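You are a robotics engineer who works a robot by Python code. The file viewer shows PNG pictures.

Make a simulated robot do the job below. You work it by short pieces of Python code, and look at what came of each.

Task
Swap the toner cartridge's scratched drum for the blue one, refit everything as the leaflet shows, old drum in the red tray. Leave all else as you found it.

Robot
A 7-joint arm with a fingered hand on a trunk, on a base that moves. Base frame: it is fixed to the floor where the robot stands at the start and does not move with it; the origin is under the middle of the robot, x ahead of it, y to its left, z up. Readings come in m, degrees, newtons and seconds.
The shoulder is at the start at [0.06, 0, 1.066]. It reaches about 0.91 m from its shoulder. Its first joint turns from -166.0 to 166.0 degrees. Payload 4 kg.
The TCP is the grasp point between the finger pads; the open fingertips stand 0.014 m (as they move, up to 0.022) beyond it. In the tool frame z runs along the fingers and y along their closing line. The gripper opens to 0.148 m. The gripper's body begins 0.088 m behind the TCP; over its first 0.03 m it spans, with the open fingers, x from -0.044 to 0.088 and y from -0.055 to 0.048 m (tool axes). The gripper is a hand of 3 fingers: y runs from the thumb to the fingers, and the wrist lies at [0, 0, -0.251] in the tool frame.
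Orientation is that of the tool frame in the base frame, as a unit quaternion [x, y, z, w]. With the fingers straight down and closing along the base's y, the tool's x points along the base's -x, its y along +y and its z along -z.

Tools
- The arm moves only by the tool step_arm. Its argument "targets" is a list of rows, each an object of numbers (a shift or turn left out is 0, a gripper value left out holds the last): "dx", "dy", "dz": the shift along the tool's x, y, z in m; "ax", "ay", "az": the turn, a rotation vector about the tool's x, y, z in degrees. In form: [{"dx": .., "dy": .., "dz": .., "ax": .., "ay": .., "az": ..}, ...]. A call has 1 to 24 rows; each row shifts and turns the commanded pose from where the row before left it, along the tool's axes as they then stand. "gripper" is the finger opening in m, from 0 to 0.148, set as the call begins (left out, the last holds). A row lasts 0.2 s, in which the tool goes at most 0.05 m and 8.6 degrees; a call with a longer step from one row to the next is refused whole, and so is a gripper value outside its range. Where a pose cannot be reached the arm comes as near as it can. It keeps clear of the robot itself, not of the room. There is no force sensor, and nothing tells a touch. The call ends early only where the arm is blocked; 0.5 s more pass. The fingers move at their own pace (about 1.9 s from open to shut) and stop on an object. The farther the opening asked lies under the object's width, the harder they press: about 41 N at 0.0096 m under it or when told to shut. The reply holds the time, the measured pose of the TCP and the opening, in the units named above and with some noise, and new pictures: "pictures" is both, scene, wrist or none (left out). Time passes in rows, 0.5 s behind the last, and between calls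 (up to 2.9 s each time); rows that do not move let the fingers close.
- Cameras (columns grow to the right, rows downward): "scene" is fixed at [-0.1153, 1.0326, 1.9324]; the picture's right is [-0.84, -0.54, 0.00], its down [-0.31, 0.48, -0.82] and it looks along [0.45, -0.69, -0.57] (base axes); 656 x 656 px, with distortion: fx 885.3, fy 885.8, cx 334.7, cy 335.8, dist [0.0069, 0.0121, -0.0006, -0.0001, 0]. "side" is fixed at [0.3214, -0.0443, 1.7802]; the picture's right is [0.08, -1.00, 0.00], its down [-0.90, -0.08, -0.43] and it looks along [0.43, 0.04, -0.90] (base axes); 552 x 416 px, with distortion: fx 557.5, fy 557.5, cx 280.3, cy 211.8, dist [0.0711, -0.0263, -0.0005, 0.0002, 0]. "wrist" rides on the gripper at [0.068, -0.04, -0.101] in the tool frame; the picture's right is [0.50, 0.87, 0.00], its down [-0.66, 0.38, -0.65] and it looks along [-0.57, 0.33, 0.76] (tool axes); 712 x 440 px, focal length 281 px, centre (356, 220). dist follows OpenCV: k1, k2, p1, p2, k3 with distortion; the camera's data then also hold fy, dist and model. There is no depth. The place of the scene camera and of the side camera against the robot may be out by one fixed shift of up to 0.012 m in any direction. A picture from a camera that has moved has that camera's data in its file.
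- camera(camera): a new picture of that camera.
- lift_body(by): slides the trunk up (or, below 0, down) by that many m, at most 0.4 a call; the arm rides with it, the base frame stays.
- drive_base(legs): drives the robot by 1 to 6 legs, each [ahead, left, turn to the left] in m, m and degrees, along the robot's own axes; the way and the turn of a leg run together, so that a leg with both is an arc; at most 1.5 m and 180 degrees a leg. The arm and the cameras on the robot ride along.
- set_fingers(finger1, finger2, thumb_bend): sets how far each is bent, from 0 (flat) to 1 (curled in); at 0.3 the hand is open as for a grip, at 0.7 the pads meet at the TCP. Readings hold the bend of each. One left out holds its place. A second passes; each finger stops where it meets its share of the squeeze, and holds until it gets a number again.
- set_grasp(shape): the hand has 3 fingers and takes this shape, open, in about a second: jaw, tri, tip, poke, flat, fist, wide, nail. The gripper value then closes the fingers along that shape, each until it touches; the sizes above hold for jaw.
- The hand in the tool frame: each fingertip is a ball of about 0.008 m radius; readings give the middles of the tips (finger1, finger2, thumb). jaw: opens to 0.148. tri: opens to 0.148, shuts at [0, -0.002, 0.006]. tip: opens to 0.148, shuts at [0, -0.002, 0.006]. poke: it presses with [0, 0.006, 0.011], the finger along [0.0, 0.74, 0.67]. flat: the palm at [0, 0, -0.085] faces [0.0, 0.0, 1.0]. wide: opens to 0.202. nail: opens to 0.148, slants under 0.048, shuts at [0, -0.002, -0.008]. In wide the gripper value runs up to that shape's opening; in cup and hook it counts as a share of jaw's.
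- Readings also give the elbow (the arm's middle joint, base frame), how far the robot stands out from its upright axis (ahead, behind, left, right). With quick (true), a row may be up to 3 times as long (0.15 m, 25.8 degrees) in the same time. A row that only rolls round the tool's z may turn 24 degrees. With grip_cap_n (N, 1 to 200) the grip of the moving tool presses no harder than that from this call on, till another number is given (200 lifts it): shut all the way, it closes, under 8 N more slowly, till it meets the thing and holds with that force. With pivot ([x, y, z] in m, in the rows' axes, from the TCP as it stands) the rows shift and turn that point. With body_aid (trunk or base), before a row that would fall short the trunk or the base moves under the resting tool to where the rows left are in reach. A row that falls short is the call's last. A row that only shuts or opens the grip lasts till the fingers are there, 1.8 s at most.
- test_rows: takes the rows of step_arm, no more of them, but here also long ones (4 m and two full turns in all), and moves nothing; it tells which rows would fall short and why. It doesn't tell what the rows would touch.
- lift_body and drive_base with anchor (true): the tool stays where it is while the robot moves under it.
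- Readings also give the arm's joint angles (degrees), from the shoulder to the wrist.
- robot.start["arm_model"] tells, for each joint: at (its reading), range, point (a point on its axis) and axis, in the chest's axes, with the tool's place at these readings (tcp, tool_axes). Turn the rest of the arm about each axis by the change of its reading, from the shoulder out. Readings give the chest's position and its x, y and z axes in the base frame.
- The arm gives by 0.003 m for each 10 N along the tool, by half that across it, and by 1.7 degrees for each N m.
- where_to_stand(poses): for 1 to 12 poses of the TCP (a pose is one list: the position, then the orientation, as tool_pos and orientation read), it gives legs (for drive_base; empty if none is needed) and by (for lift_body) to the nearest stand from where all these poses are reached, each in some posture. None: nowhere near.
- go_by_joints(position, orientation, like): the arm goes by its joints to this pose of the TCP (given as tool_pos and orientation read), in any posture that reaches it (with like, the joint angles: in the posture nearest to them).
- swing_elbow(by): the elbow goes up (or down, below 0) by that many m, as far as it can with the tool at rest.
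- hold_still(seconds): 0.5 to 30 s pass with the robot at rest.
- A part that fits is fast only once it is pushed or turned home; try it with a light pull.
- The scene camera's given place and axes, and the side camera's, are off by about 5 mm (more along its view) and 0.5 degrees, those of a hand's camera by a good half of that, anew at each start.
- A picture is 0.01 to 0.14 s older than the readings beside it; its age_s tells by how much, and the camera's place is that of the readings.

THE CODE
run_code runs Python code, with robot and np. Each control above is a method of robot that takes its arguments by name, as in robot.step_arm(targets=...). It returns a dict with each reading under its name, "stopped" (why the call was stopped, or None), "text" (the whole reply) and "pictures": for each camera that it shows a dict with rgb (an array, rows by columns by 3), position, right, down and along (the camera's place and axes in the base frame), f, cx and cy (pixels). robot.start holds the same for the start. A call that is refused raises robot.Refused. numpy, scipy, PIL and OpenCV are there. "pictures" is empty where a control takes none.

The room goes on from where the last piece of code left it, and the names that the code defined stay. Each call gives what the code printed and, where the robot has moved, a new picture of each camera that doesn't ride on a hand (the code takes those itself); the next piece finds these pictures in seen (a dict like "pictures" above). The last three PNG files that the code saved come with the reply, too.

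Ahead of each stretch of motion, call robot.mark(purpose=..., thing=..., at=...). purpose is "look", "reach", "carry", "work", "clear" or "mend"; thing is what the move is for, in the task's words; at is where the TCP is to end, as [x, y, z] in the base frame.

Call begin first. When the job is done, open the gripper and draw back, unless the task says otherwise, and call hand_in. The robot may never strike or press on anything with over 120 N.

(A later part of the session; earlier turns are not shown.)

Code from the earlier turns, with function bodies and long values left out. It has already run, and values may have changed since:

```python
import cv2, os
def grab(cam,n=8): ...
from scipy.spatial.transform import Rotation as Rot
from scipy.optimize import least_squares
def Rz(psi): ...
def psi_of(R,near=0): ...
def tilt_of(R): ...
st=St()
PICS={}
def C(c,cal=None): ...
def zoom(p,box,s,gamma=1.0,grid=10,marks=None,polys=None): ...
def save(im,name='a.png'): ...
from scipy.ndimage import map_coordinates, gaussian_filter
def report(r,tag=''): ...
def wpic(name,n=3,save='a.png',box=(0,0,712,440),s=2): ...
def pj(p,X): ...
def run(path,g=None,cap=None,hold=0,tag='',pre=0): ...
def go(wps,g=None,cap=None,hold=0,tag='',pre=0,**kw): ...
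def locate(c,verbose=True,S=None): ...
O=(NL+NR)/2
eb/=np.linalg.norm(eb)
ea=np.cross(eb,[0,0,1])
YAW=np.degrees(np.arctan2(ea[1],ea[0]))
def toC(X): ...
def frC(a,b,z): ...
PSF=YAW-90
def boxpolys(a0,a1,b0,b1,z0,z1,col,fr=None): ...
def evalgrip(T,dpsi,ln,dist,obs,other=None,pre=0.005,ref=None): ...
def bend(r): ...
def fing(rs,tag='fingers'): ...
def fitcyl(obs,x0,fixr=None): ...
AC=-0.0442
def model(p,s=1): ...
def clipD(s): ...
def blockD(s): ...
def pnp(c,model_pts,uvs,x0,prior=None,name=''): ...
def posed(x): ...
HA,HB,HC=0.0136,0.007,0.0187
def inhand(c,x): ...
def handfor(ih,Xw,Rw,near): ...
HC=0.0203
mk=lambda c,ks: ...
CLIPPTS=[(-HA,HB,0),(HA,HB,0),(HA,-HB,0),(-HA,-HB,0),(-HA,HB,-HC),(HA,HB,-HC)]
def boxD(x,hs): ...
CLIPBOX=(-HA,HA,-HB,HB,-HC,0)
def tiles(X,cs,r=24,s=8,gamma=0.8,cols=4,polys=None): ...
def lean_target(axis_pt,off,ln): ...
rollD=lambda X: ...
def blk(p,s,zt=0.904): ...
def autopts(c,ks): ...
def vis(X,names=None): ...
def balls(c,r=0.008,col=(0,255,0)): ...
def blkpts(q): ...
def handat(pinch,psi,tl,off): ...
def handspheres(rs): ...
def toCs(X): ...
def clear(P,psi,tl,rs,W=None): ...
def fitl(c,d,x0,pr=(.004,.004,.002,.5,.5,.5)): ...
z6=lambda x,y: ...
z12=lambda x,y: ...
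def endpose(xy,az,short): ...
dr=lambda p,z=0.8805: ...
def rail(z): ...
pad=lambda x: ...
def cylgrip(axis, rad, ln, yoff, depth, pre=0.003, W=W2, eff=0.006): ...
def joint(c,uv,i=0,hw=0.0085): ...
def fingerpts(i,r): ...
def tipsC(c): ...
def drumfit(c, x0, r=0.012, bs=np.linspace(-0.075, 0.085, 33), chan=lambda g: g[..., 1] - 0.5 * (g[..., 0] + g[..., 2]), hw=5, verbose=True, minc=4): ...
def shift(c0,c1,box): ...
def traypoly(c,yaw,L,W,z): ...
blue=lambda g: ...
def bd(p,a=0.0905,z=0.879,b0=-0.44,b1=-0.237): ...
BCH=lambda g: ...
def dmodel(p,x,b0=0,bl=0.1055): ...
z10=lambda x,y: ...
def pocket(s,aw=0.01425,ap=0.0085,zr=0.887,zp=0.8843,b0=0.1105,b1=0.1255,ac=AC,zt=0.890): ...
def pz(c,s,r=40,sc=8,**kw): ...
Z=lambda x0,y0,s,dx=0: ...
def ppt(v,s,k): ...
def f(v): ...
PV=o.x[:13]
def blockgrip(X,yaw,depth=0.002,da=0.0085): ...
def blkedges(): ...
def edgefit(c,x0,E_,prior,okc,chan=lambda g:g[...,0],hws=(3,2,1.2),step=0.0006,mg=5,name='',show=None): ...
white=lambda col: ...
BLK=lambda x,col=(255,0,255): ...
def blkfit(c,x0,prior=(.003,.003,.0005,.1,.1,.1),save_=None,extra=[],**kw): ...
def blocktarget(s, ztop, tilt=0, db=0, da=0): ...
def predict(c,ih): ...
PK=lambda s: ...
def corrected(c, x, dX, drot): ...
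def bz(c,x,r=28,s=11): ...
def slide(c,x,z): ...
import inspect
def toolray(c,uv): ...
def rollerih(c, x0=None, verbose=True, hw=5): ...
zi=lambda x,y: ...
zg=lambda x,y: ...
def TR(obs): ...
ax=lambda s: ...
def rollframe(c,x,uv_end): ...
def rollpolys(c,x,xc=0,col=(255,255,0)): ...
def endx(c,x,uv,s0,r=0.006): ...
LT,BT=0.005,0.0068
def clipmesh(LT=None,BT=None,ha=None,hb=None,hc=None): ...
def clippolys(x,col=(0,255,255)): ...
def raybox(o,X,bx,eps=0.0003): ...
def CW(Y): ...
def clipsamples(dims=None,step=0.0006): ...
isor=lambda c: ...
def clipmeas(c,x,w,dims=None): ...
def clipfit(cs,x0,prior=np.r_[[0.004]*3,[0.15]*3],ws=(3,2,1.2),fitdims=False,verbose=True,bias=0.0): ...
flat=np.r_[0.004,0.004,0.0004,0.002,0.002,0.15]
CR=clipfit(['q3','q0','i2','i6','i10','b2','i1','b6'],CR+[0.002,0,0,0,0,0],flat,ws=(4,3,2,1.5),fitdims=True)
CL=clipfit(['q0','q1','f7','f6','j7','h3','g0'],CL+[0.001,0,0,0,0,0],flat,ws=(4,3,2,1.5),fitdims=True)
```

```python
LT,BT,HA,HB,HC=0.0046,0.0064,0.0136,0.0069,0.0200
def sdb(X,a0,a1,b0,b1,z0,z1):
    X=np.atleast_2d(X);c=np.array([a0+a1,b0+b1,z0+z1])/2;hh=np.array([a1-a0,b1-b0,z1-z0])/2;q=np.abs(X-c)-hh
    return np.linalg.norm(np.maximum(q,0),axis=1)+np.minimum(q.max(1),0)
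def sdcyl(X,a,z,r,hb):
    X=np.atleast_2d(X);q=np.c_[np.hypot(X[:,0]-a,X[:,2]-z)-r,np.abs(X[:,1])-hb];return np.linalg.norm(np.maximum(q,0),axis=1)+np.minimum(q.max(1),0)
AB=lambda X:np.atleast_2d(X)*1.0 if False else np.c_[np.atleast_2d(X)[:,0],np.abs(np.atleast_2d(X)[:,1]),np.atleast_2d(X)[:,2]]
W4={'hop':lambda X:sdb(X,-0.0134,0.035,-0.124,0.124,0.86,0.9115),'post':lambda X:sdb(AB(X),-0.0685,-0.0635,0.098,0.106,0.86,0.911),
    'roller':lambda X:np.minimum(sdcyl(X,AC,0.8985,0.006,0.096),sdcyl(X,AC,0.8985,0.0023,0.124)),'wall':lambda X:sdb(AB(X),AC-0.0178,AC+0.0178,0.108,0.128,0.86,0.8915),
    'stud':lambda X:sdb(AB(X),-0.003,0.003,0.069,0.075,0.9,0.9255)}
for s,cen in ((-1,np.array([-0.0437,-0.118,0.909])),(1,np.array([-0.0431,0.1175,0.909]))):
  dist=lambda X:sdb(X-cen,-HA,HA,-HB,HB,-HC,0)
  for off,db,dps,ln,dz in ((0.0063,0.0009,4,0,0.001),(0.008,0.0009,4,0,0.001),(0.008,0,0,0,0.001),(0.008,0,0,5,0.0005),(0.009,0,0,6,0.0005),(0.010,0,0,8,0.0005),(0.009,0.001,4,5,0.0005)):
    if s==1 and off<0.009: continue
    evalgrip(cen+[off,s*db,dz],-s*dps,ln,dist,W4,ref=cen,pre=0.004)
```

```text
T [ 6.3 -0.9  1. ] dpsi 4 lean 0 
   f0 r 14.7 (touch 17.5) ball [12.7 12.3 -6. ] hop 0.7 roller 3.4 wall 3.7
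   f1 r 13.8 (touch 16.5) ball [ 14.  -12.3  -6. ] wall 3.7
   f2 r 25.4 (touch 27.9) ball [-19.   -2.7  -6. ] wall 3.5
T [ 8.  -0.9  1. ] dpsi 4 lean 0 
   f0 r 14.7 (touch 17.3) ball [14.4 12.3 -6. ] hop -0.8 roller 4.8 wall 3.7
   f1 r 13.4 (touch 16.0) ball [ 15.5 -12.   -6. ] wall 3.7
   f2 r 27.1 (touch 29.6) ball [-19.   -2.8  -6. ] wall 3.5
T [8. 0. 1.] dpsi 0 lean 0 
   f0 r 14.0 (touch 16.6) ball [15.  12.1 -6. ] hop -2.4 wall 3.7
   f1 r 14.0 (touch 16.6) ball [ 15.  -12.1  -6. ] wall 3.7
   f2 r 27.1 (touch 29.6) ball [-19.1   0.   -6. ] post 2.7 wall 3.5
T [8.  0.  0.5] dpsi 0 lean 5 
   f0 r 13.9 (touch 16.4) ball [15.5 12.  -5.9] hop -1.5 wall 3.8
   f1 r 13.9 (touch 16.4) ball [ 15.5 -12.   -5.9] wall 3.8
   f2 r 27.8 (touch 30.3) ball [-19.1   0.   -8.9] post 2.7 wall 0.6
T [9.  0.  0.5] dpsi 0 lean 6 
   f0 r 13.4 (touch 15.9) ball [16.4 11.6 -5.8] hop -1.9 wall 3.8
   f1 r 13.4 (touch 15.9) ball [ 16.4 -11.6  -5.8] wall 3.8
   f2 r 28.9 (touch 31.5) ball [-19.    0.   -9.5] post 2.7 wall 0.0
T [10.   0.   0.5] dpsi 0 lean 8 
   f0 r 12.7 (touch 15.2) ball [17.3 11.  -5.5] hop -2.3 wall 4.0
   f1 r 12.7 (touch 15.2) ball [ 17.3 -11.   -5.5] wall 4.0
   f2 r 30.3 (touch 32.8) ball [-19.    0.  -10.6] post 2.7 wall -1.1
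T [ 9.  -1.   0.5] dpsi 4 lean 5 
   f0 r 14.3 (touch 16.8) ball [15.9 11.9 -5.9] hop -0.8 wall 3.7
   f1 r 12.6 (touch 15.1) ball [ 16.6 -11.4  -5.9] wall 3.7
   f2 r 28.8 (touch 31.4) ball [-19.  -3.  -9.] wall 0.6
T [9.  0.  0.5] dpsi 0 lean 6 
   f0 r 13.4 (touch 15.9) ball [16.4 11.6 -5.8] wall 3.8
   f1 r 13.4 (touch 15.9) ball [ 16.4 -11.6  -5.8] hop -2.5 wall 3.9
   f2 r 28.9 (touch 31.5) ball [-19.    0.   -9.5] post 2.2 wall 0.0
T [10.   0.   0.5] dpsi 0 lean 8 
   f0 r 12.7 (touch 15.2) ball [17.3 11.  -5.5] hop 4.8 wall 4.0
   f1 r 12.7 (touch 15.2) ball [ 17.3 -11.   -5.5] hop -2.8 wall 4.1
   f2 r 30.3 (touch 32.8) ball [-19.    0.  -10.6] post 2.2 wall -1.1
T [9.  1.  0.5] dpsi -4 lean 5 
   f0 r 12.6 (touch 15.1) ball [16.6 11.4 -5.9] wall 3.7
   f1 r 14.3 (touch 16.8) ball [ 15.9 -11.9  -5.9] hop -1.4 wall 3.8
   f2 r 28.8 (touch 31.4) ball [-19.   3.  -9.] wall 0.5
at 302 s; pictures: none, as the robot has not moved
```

```python
def clipgrip(cx,s,dz=0.002,off=0.0073):
    yaw=np.degrees(cx[5]);R=Rz(yaw);T=cx[:3]+R@np.array([off,s*0.0009,dz]);return frC(*T),PSF+yaw-s*4
for s,cen in ((-1,np.array([-0.0437,-0.118,0.909])),(1,np.array([-0.0431,0.1175,0.909]))):
    dist=lambda X:sdb(X-cen,-HA,HA,-HB,HB,-HC,0);evalgrip(cen+[0.0073,s*0.0009,0.002],-s*4,0,dist,W4,ref=cen,pre=0.004)
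go([(st.P+[0,0,0.025]-ea*0.001,st.psi,0.012,st.tl),(st.P+[0,0,0.055]+ea*0.005-eb*0.005,st.psi,0.025,st.tl*0.5)],rad=0.01)
r=robot.set_grasp(shape='jaw');report(r,'jaw');print(r['shape'])
G,psG=clipgrip(CR,-1)
robot.mark(purpose='reach',thing='right orange clip',at=list(map(float,G)))
e=np.array([0.0012,-0.001,0.003])
go([(G-e+[0,0,0.075]-ea*0.01,psG),(G-e+[0,0,0.03],psG,0.02)],g=0.047,cap=10,v=0.035)
wpic('u0');CR1=clipfit('u0',CR,flat,ws=(4,3,2,1.2));print(toC(PICS['u0']['P']))
d=grab('side',6);save(zoom(d,(190,170,370,260),7,0.7,10),'c.png')
```

```text
T [ 7.3 -0.9  2. ] dpsi 4 lean 0 
   f0 r 14.7 (touch 17.4) ball [13.7 12.3 -5. ] hop 0.3 roller 4.5 wall 4.7
   f1 r 13.6 (touch 16.2) ball [ 14.9 -12.2  -5. ] wall 4.7
   f2 r 26.4 (touch 28.9) ball [-19.   -2.7  -5. ] wall 4.5
T [7.3 0.9 2. ] dpsi -4 lean 0 
   f0 r 13.6 (touch 16.2) ball [14.9 12.2 -5. ] wall 4.6
   f1 r 14.7 (touch 17.4) ball [ 13.7 -12.3  -5. ] hop -0.3 roller 4.8 wall 4.8
   f2 r 26.4 (touch 28.9) ball [-19.    2.7  -5. ] wall 4.5
 (5 rows) t 303.9 stop None P [0.7001 0.0011 0.9573] psi -86.28 tilt [ 1.86 -0.58] err mm [ 0.1 -1.2  4.4] fk err [ 0.9 -0.9  4.1] open 0.0329
   J [-54.2, 11.7, -27.0, 120.2, 5.3, 48.0, 20.7] tips [[0.0342, 0.0204, 0.0062], [-0.0349, 0.0205, 0.0071], [-0.0004, -0.0137, 0.0058]] chest z 1.0666
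jaw t 304.8 stop None P [0.7    0.0011 0.9572] psi -86.23 tilt [ 1.82 -0.63] err mm [ 0.1 -1.1  4.3] fk err [ 0.9 -0.9  4.1] open 0.1411
   J [-54.2, 11.7, -27.0, 120.2, 5.3, 48.0, 20.7] tips [[0.0701, 0.0411, 0.0075], [-0.0703, 0.0402, 0.0072], [-0.0001, -0.0814, 0.006]] chest z 1.0666
jaw
 (9 rows) t 307.1 stop None P [ 0.8714 -0.0866  0.9125] psi -79.16 tilt [-0.15  0.08] err mm [ 0.3 -0.7  3.2] fk err [ 0.3 -0.7  2.5] open 0.0488
   J [-27.9, 37.2, -25.1, 90.9, 18.1, 56.2, -13.5] tips [[0.0267, 0.0154, 0.006], [-0.0269, 0.0145, 0.0059], [0.0001, -0.0338, 0.0047]] chest z 1.0661
['u0'] pos [ 114.4 -101.8  879.8] rot [-0.3 -0.1  1.8] +- [0.1 0.1 0.3] [0.1 0.2 0.2] n [295] res 0.19 
[ 0.1202 -0.1015  0.9125]
at 307 s; pictures: scene, side, a.png, c.png
```

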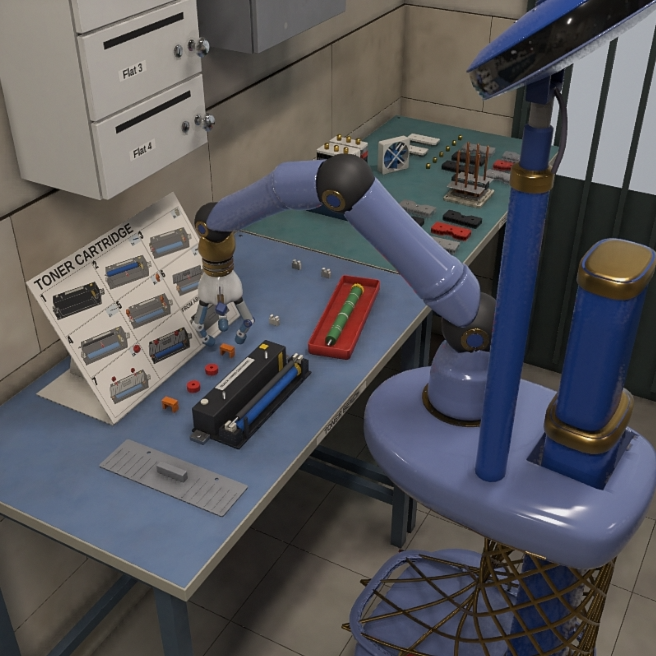

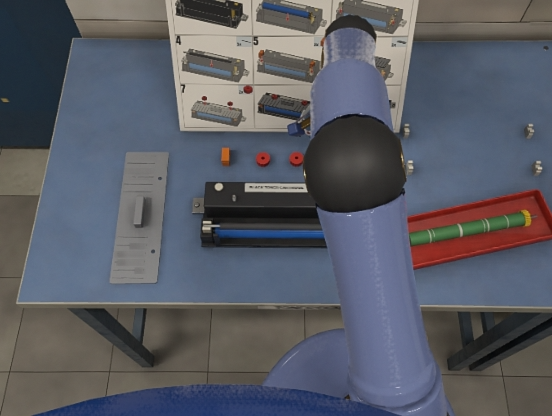

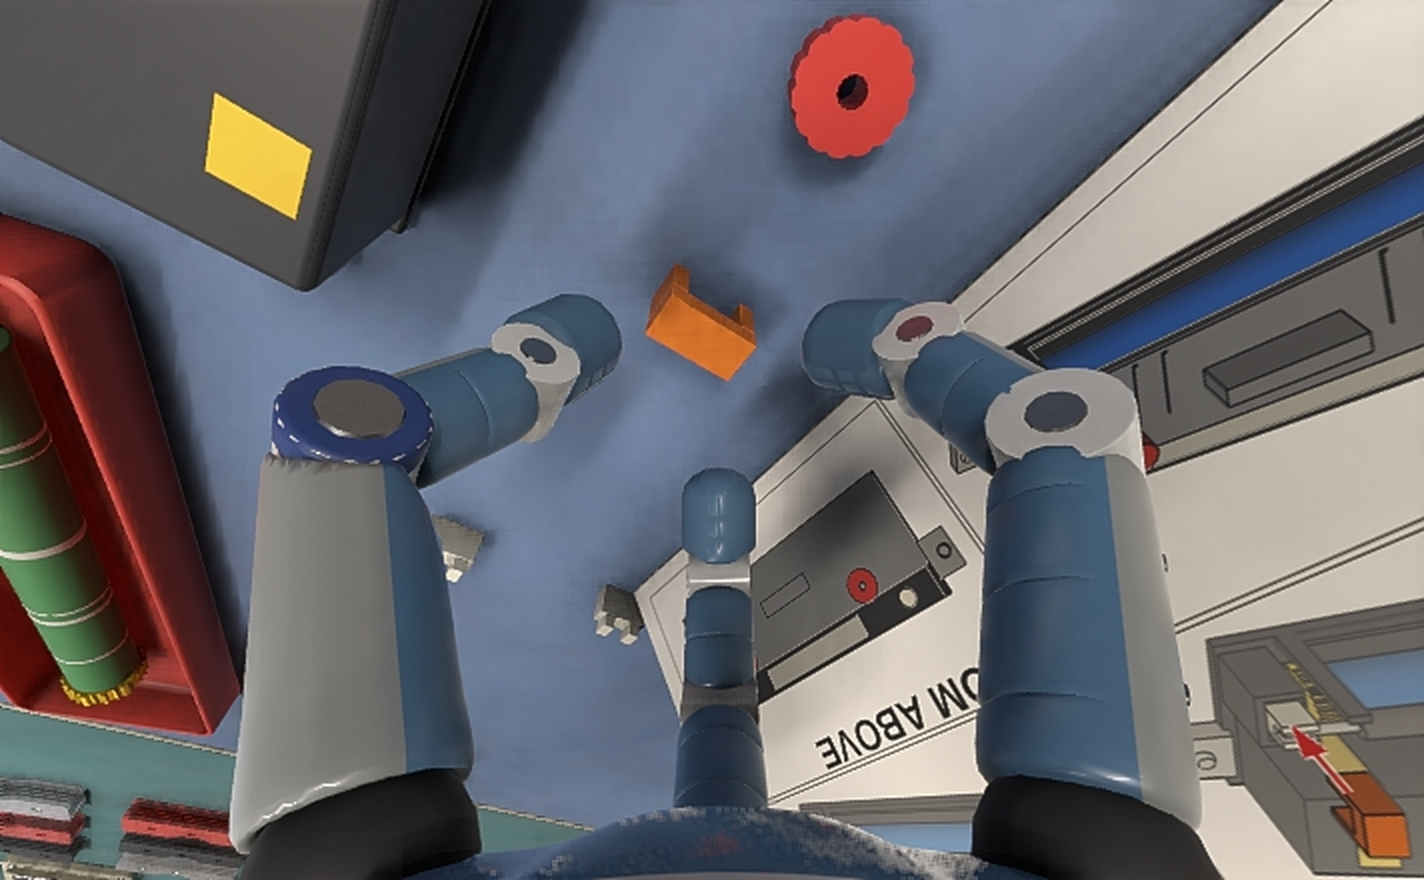

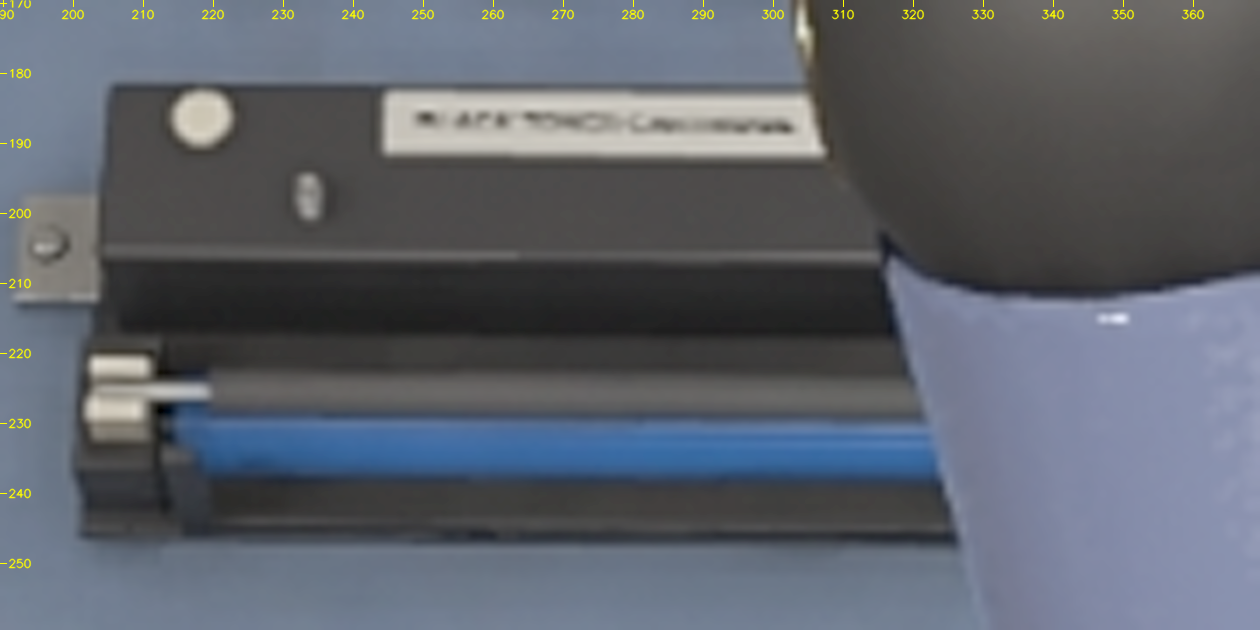

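```python
G,psG=clipgrip(CR1*[1,1,0,0,0,1]+[0,0,0.8800,0,0,0],-1)
err=st.M-st.P;dps=psi_of(st.MR,st.psi)-st.psi
fing([0.0198,0.0188,0.0312])
go([(G-err,psG-dps,0.01)])
wpic('u1',box=(236,110,496,310),s=4);x=clipfit('u1',CR1,flat);print(toC(PICS['u1']['P'])-x[:3]);print(tipsC('u1')-x[:3])
```

```text
fingers t 308.0 stop None P [ 0.8714 -0.0865  0.9127] psi -79.16 tilt [-0.08  0.13] err mm [ 0.3 -0.6  3.4] fk err [ 0.9 -0.6  3.4] open 0.0318
   J [-27.9, 37.1, -25.1, 90.9, 18.1, 56.1, -13.5] tips [[0.0193, 0.0106, 0.0065], [-0.0172, 0.0098, 0.0057], [0.0005, -0.0321, 0.0054]] chest z 1.0661
   bend [0.62, 0.64, 0.57] r [22.0138 19.7952 32.1   ] asked [19.8 18.8 31.2]
 (5 rows) t 309.4 stop None P [ 0.8733 -0.087   0.8828] psi -79.69 tilt [-0.09  0.04] err mm [ 0.6 -0.3  4. ] fk err [ 1.2 -0.6  4.2] open 0.0318
   J [-26.9, 39.9, -23.9, 91.7, 19.3, 52.6, -14.0] tips [[0.0193, 0.0106, 0.0065], [-0.0172, 0.0098, 0.0057], [0.0005, -0.0321, 0.0054]] chest z 1.0661
['u1'] pos [ 114.4 -101.   879.7] rot [-0.3 -0.   1.8] +- [0.1 0.1 0.2] [0.1 0.1 0.2] n [306] res 0.19 
[ 0.0076 -0.0011  0.0031]
[[ 0.0162  0.0192 -0.0034]
 [ 0.0191 -0.0172 -0.0027]
 [-0.0244 -0.0038 -0.0023]]
at 309 s; pictures: scene, side, a.png
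```

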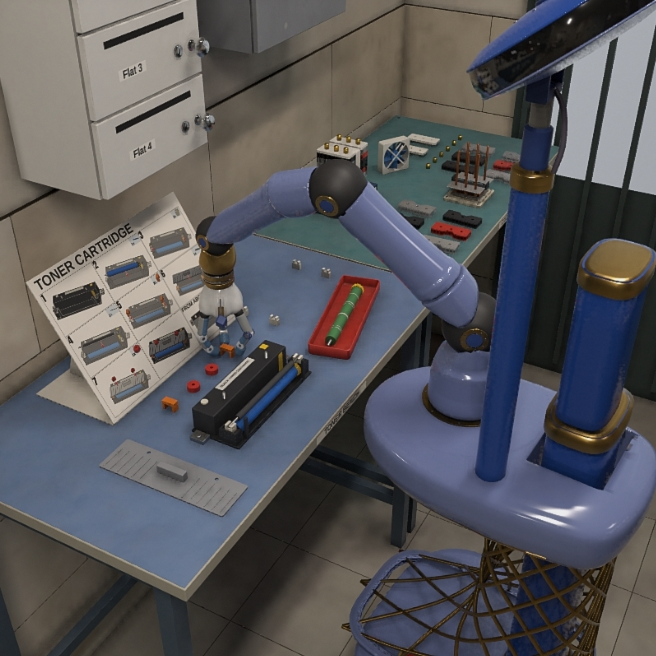

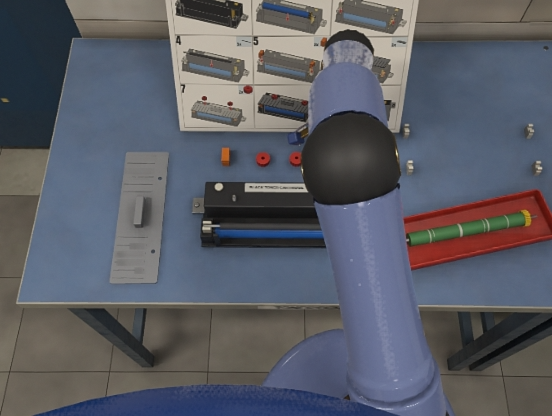

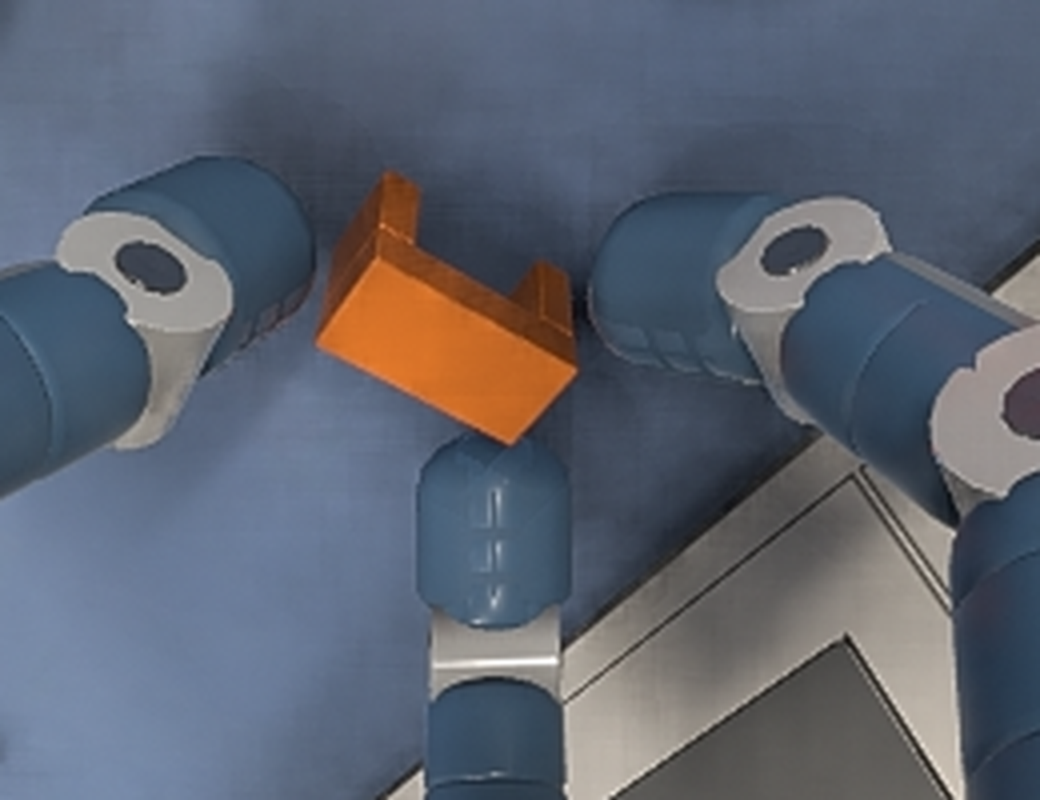

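```python
run([np.r_[st.P+[0,0,-0.0015],st.psi]])
fing([0.0124,0.0116,0.0258])
wpic('u2',box=(236,110,496,310),s=4);x=clipfit('u2',x);print(toC(PICS['u2']['P'])-x[:3]);print(tipsC('u2')-x[:3])
```

```text
(1 rows) t 309.8 stop None P [ 0.8733 -0.0876  0.8817] psi -79.71 tilt [-0.09  0.05] err mm [ 0.6 -0.8  4.4] fk err [ 1.1 -1.   4.1] open 0.0318
   J [-26.9, 40.0, -23.9, 91.8, 19.3, 52.4, -14.0] tips [[0.0193, 0.0106, 0.0065], [-0.0172, 0.0098, 0.0057], [0.0005, -0.0321, 0.0054]] chest z 1.0661
fingers t 311.1 stop None P [ 0.8732 -0.0876  0.8818] psi -79.71 tilt [-0.09  0.05] err mm [ 0.5 -0.9  4.5] fk err [ 1.  -1.   4.1] open 0.0216
   J [-26.9, 40.0, -23.9, 91.8, 19.3, 52.4, -14.0] tips [[0.0139, 0.0071, 0.007], [-0.0121, 0.0061, 0.0072], [0.0002, -0.0272, 0.0062]] chest z 1.0661
   bend [0.65, 0.67, 0.6] r [15.5874 13.5286 27.2   ] asked [12.4 11.6 25.8]
['u2'] pos [ 115.6 -101.7  881. ] rot [-1.   0.1  2.4] +- [0.1 0.1 0.2] [0.3 0.2 0.2] n [214] res 0.1 
[ 0.0063 -0.001   0.0009]
[[ 0.0119  0.0135 -0.0061]
 [ 0.0135 -0.0125 -0.0064]
 [-0.0208 -0.0036 -0.0053]]
at 311 s; pictures: scene, side, a.png
```

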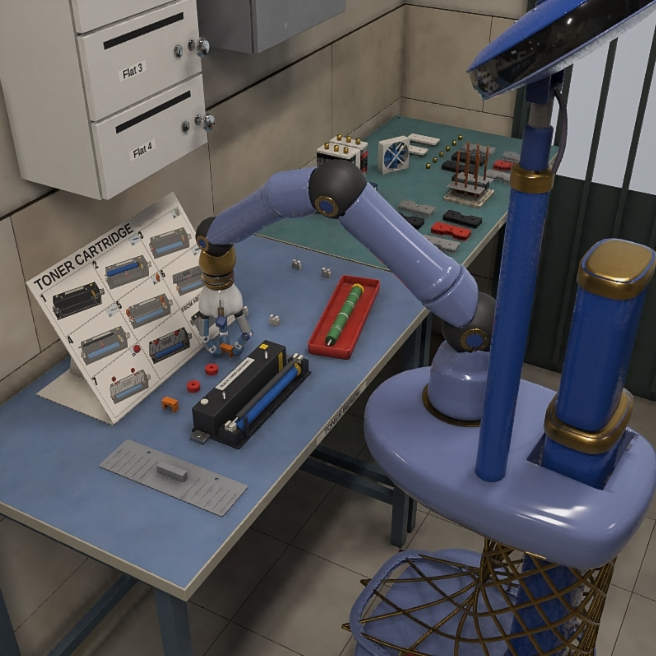

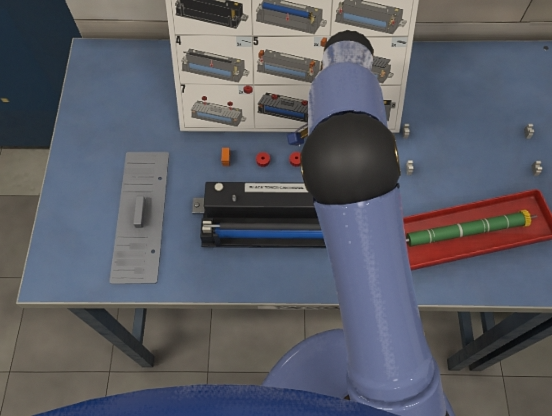

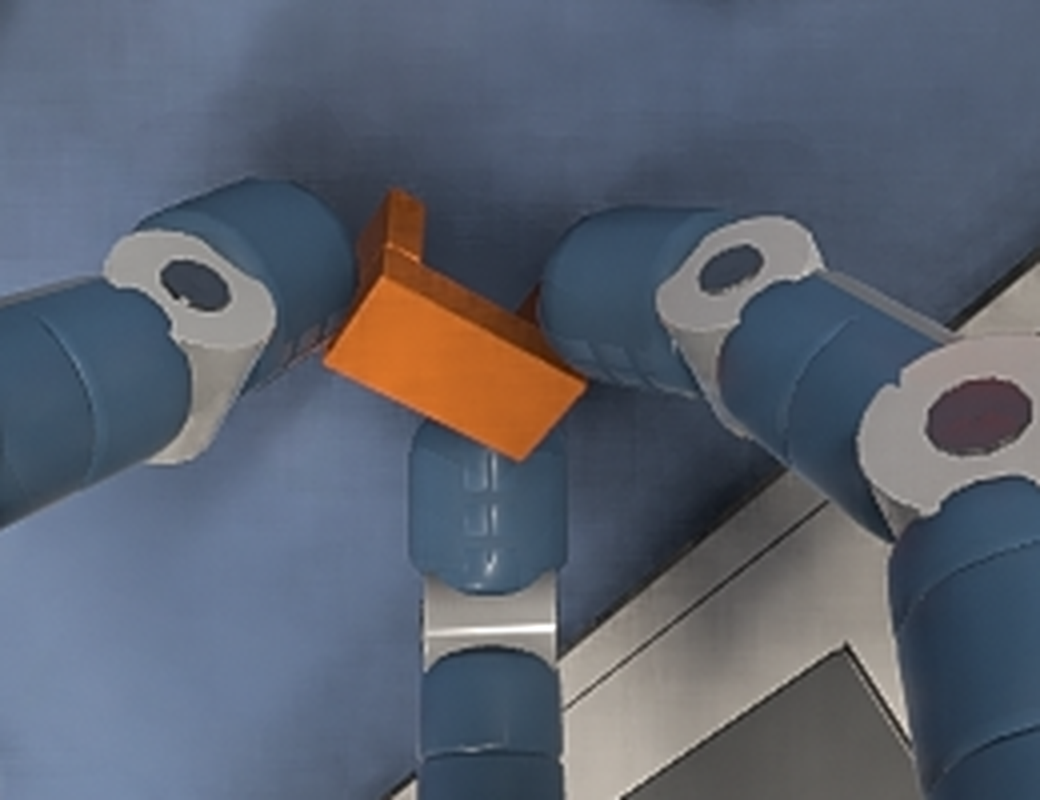

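```python
ih=inhand('u2',x)
SEATR=np.array([-0.0438,-0.1179,0.909]);SEATL=np.array([-0.0432,0.1176,0.909])
robot.mark(purpose='carry',thing='right orange clip',at=list(map(float,frC(*(SEATR+[0.0063,-0.001,0.001])))))
go([(st.P+[0,0,0.016],st.psi,0.008)])
wpic('u3',box=(236,110,496,310),s=4);x=clipfit('u3',predict('u3',ih));ih2=inhand('u3',x);print((ih2[0]-ih[0])*1000,np.degrees(Rot.from_matrix(ih2[1]@ih[1].T).as_rotvec()));ih=ih2
print(PV)
```

```text
(2 rows) t 311.9 stop None P [ 0.8732 -0.0869  0.8964] psi -79.74 tilt [-0.08  0.03] err mm [ 0.6 -0.2  3.1] fk err [ 1.  -0.4  3.5] open 0.0216
   J [-27.2, 38.6, -24.3, 91.2, 18.6, 54.3, -13.4] tips [[0.0145, 0.0077, 0.0078], [-0.0123, 0.0068, 0.0067], [0.0004, -0.0252, 0.0051]] chest z 1.0661
['u3'] pos [ 117.1 -101.1  895.4] rot [-0.4  1.4  2.1] +- [0.1 0.2 0.3] [0.3 0.2 0.2] n [219] res 0.1 
[-0.2763  1.3248  0.1562] [1.2044 0.6557 0.2878]
[-0.0432 -0.044   0.1177  0.1177  0.8915  0.0178  0.0113  0.0084  0.014   0.0073  0.0086  0.0029  0.0074]
at 312 s; pictures: scene, side, a.png
```

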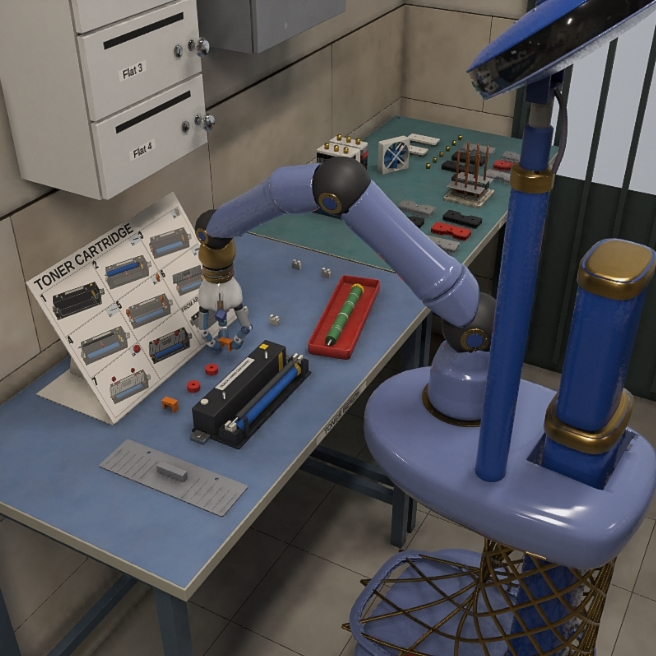

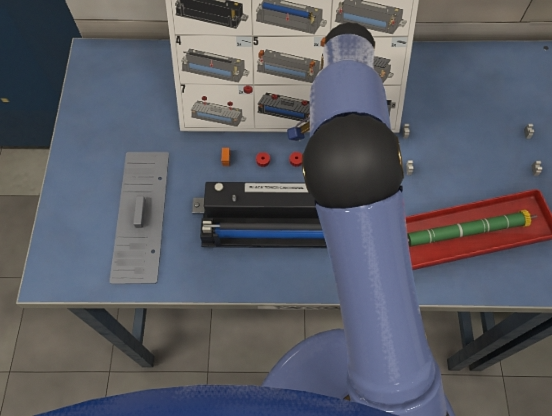

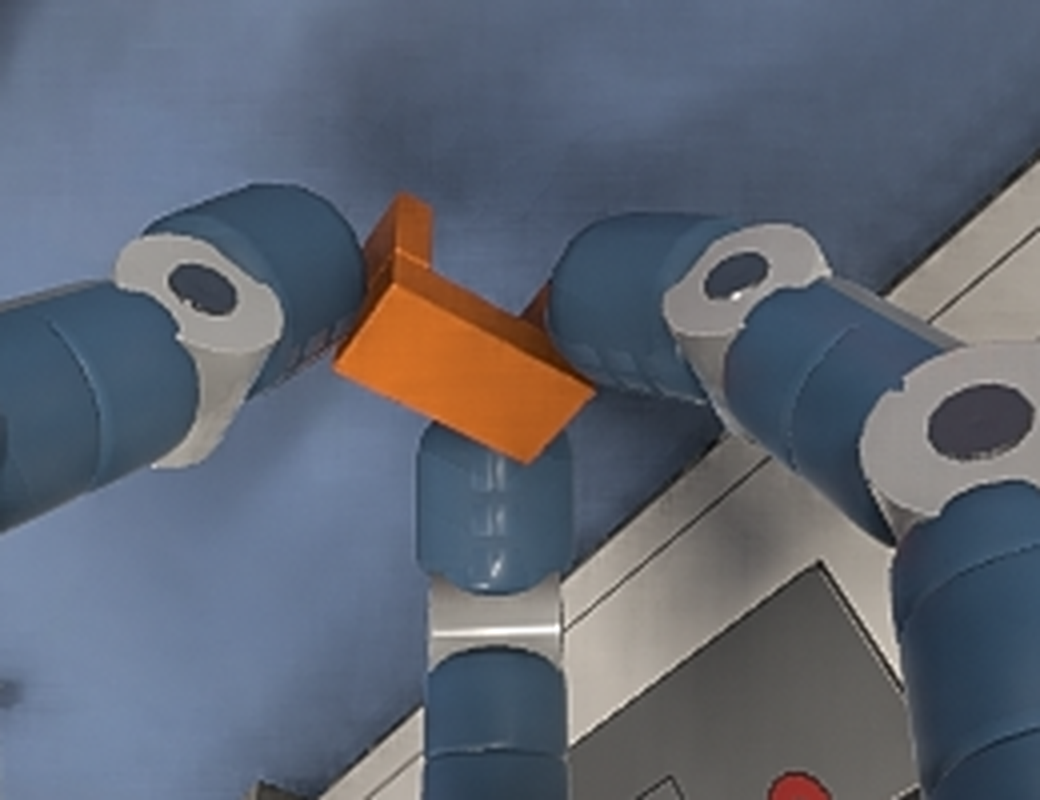

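```python
Pq,psq,tlq=handfor(ih,frC(*(SEATR+[0,0,0.018])),Rz(YAW),PSF);print(toC(Pq),psq,tlq)
e=np.array([0.0007,-0.001,0.0037])
go([(st.P+[0,0,0.062]-ea*0.01,st.psi),(Pq-e+[0,0,0.03],psq,None,tlq),(Pq-e,psq,0.012,tlq)],v=0.035,rad=0.035)
wpic('u4',save=None);locate('u4');x=clipfit('u4',predict('u4',ih));ih2=inhand('u4',x);print((ih2[0]-ih[0])*1000,np.degrees(Rot.from_matrix(ih2[1]@ih[1].T).as_rotvec()))
xb=np.r_[-0.0444,-0.1177,0.902,0,0,np.radians(2.5)]
save(zoom(C('u4'),(296,120,416,240),8,0.6,10,polys=clippolys(x)+PK(-1)))
save(zoom(C('u4'),(296,120,416,240),8,0.6,10),'b.png')
```

```text
[-0.0389 -0.119   0.9281] -81.8632145624028 [ 0.5403 -1.2653]
 (9 rows) t 314.2 stop None P [ 0.7144 -0.1186  0.9282] psi -81.84 tilt [1.3  0.58] err mm [ 1.  -3.   3.8] fk err [ 0.4 -1.9  3.8] open 0.0215
   J [-35.6, 10.8, -27.8, 127.7, 8.1, 41.6, -5.7] tips [[0.0145, 0.0077, 0.0078], [-0.0123, 0.0068, 0.0067], [0.0004, -0.0252, 0.0051]] chest z 1.0661
  located u4 [ 0.7132 -0.1179  0.9284] [-1.2  0.6  0.2] n 47 med res 0.09 cmd err [-0.3 -2.3  4. ]
['u4'] pos [ -44.8 -119.1  927.5] rot [0.3 0.5 0. ] +- [0.1 0.2 0.3] [0.3 0.2 0.2] n [222] res 0.11 
[ 0.0639  0.0913 -0.2277] [0.5159 0.2518 0.0019]
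at 314 s; pictures: scene, side, a.png, b.png
```

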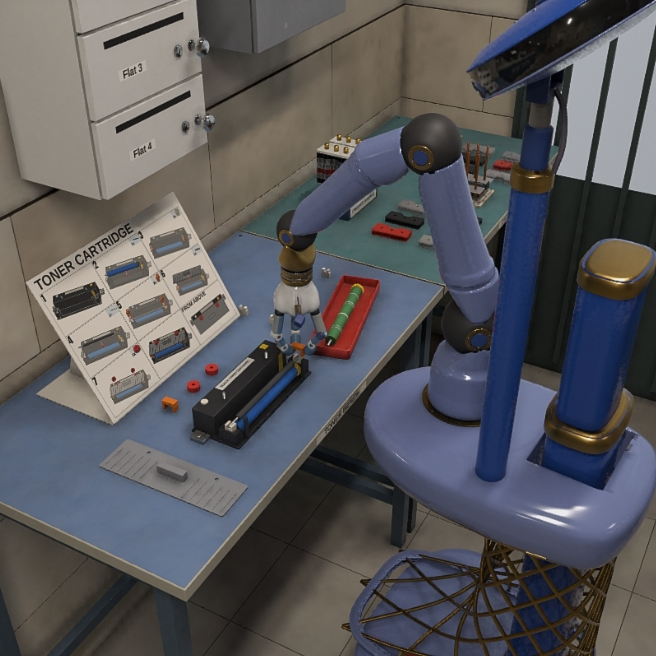

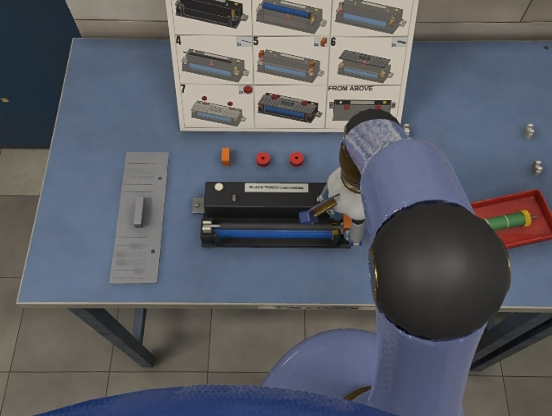

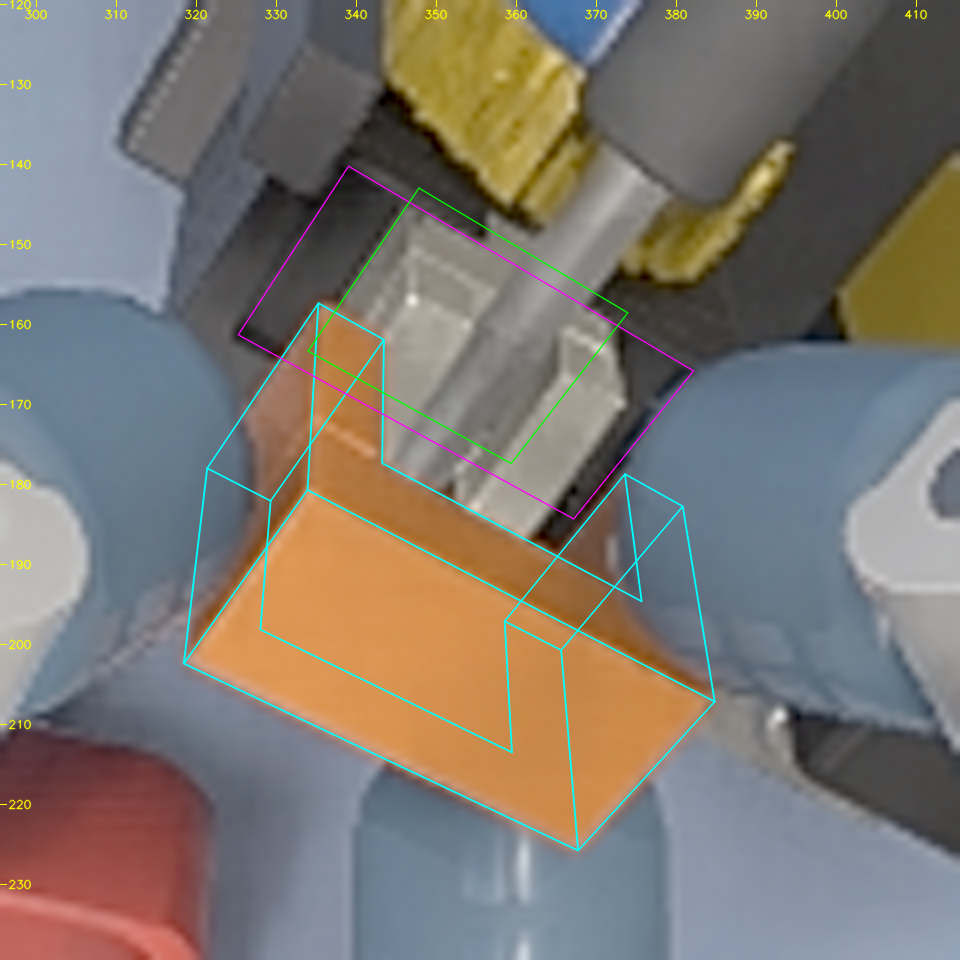

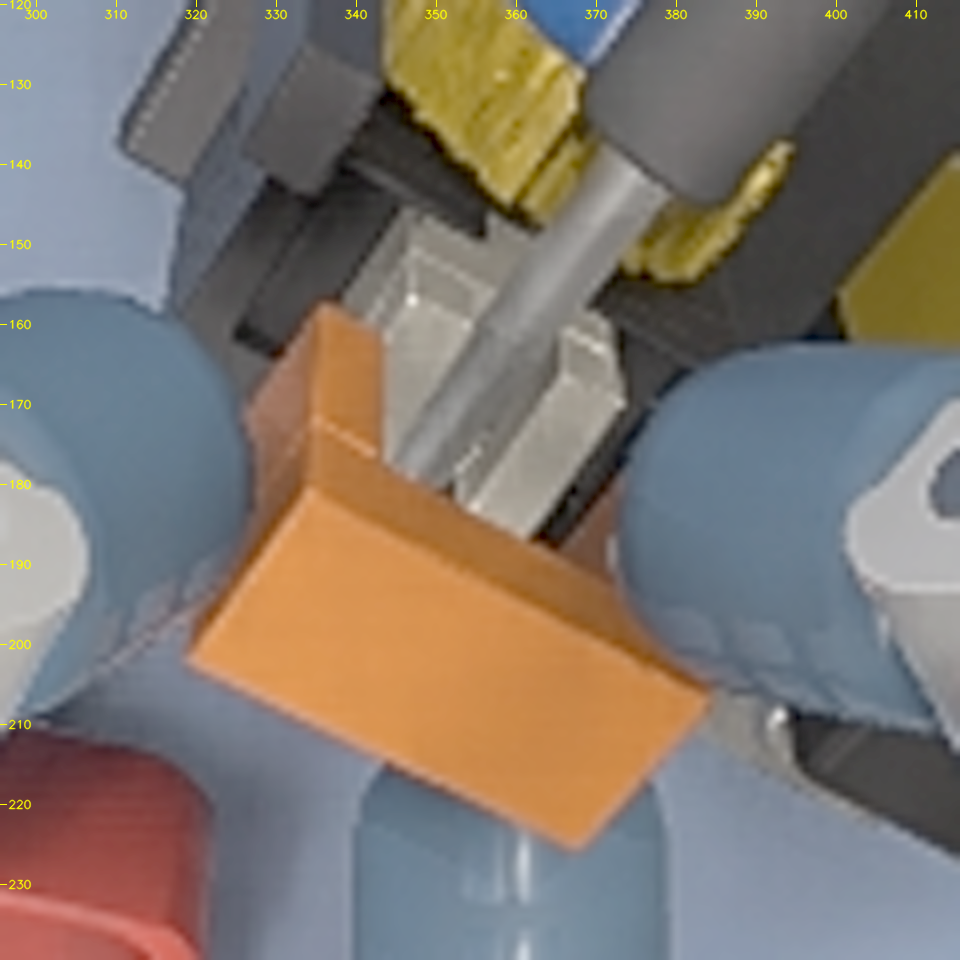

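```python
xbf=blkfit('u4',xb)
Pn,psn,tln=corrected('u4',x,(0.0008,0.0012,0),(-0.2,-0.4,0.2))
run([np.r_[Pn+[0,0,z],psn,tln] for z in (-0.002,-0.006,-0.010,-0.013)])
wpic('u5',save=None);locate('u5');x=clipfit('u5',predict('u5',ih2));ih3=inhand('u5',x);print((ih3[0]-ih2[0])*1000,np.degrees(Rot.from_matrix(ih3[1]@ih2[1].T).as_rotvec()))
print('legs',toC(posed(x)(0,0,-HC))*1000)
save(np.hstack([zoom(C('u5'),(311,135,401,235),8,0.55,10,polys=clippolys(x)+PK(-1)),zoom(C('u5'),(311,135,401,235),8,0.55,10)]))
```

```text
block u4 pos [ -44.  -118.3  900.8] rot [-1.  -2.4  2.6] n 124 / 186 res 0.11
 (4 rows) t 315.3 stop None P [ 0.7148 -0.1162  0.9158] psi -81.35 tilt [1.25 0.49] err mm [ 0.7 -1.9  4.3] fk err [ 1.2 -0.6  4.5] open 0.0215
   J [-35.0, 12.7, -27.0, 128.1, 9.6, 39.5, -7.2] tips [[0.0145, 0.0077, 0.0078], [-0.0123, 0.0068, 0.0067], [0.0004, -0.0252, 0.0051]] chest z 1.0661
  located u5 [ 0.7145 -0.1155  0.9158] [-0.3  0.8  0. ] n 48 med res 0.09 cmd err [ 0.3 -1.2  4.3]
['u5'] pos [ -43.4 -116.8  915.1] rot [0.5 1.  0.8] +- [0.1 0.2 0.2] [0.3 0.2 0.2] n [218] res 0.1 
[ 0.0043 -0.048  -0.2017] [ 0.4631  0.3742 -0.3132]
legs [ -43.7217 -116.6141  895.1193]
at 315 s; pictures: scene, side, a.png
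```

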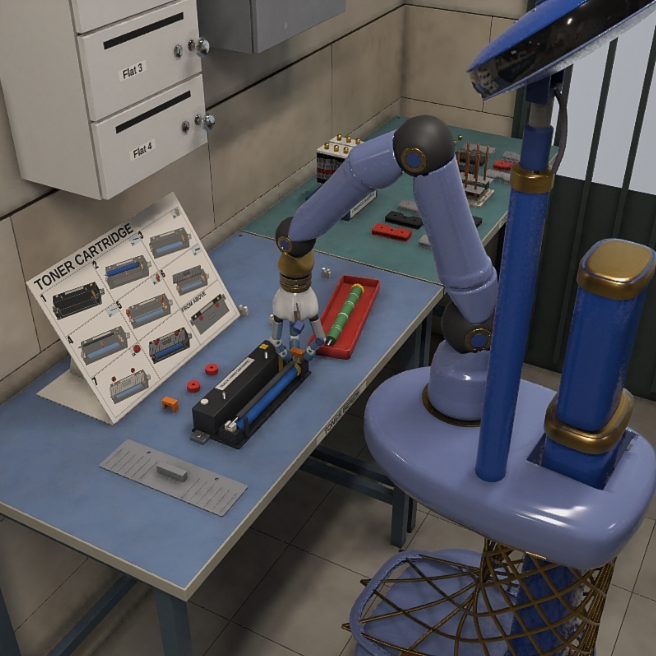

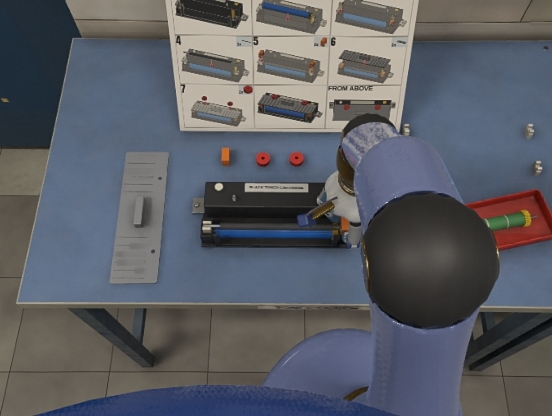

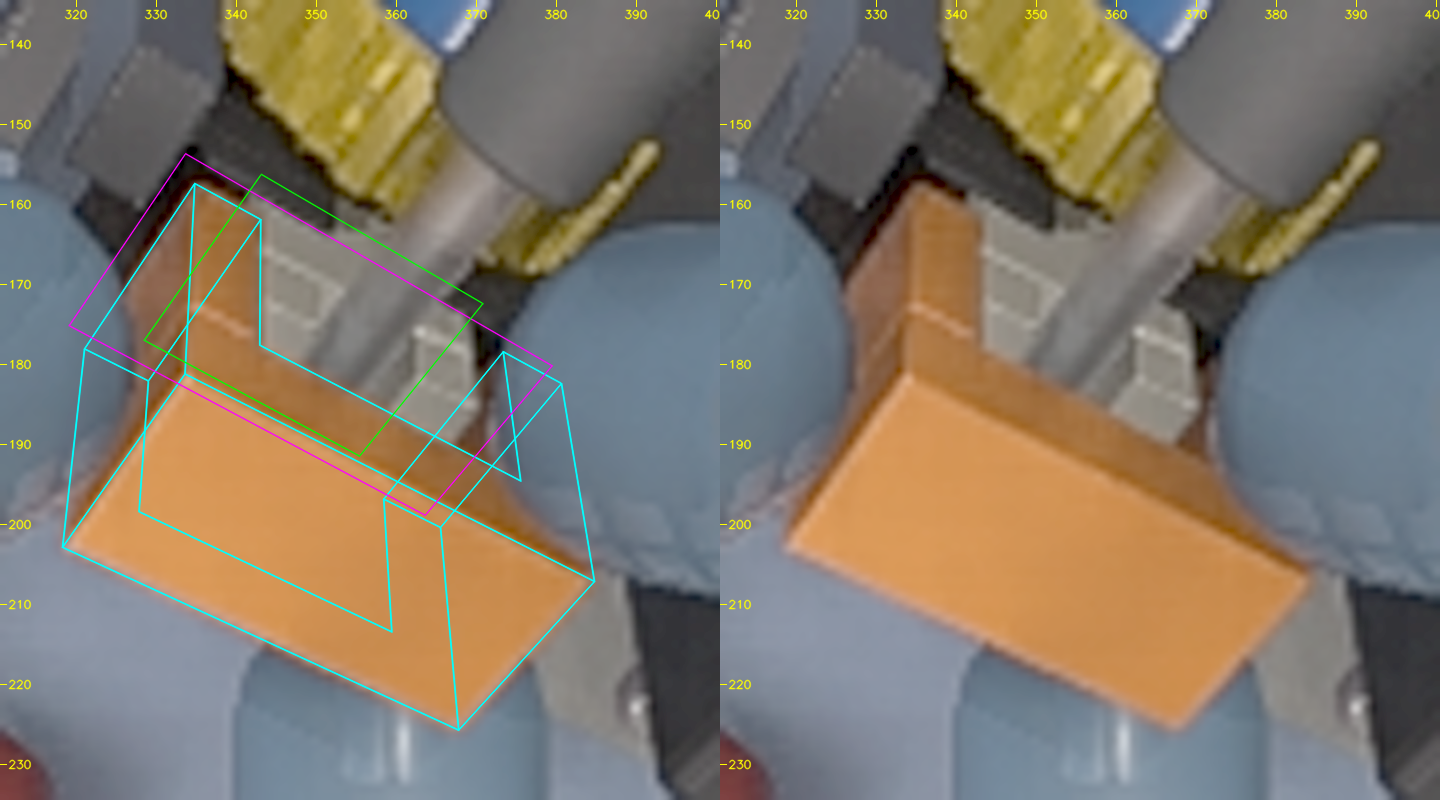

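```python
Pn,psn,tln=corrected('u5',x,(-0.0003,-0.0011,0),(-0.2,-0.3,-0.5))
run([np.r_[Pn+[0,0,z],psn,tln] for z in (-0.0012,-0.003)])
wpic('u6',save=None);locate('u6');x=clipfit('u6',predict('u6',ih3));ih4=inhand('u6',x);print((ih4[0]-ih3[0])*1000,np.degrees(Rot.from_matrix(ih4[1]@ih3[1].T).as_rotvec()))
print('legs',toC(posed(x)(0,0,-HC))*1000)
save(np.hstack([zoom(C('u6'),(311,135,401,235),8,0.5,10,polys=clippolys(x)+PK(-1)),zoom(C('u6'),(311,135,401,235),8,0.5,10)]))
xo=clipfit('r1',np.r_[SEATR,0,0,0],np.r_[0.002,0.002,0.0005,0.01,0.01,0.02])
save(np.hstack([zoom(C('r1'),(306,135,396,235),8,0.5,10,polys=clippolys(xo)+PK(-1)),zoom(C('r1'),(306,135,396,235),8,0.5,10)]),'b.png')
```

```text
(2 rows) t 315.9 stop None P [ 0.7145 -0.1164  0.9119] psi -81.89 tilt [1.91 0.33] err mm [ 0.6 -1.   3.4] fk err [ 0.8 -0.6  3.3] open 0.0215
   J [-35.1, 12.8, -27.0, 129.0, 9.5, 37.9, -6.6] tips [[0.0145, 0.0077, 0.0078], [-0.0123, 0.0068, 0.0067], [0.0004, -0.0252, 0.0051]] chest z 1.0661
  located u6 [ 0.7138 -0.1165  0.9122] [-0.7 -0.1  0.4] n 43 med res 0.1 cmd err [-0.1 -1.   3.7]
['u6'] pos [ -44.  -117.8  911.3] rot [0.1 0.1 0.3] +- [0.1 0.2 0.3] [0.4 0.3 0.2] n [222] res 0.11 
[-0.0537  0.0619  0.1359] [-0.2971 -0.2438 -0.0471]
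legs [ -44.0494 -117.7511  891.3472]
['r1'] pos [ -43.6 -118.3  908.6] rot [-0.7  0.   0.2] +- [0.1 0.1 0.2] [0.3 0.2 0.2] n [285] res 0.11
at 316 s; pictures: scene, side, a.png, b.png
```

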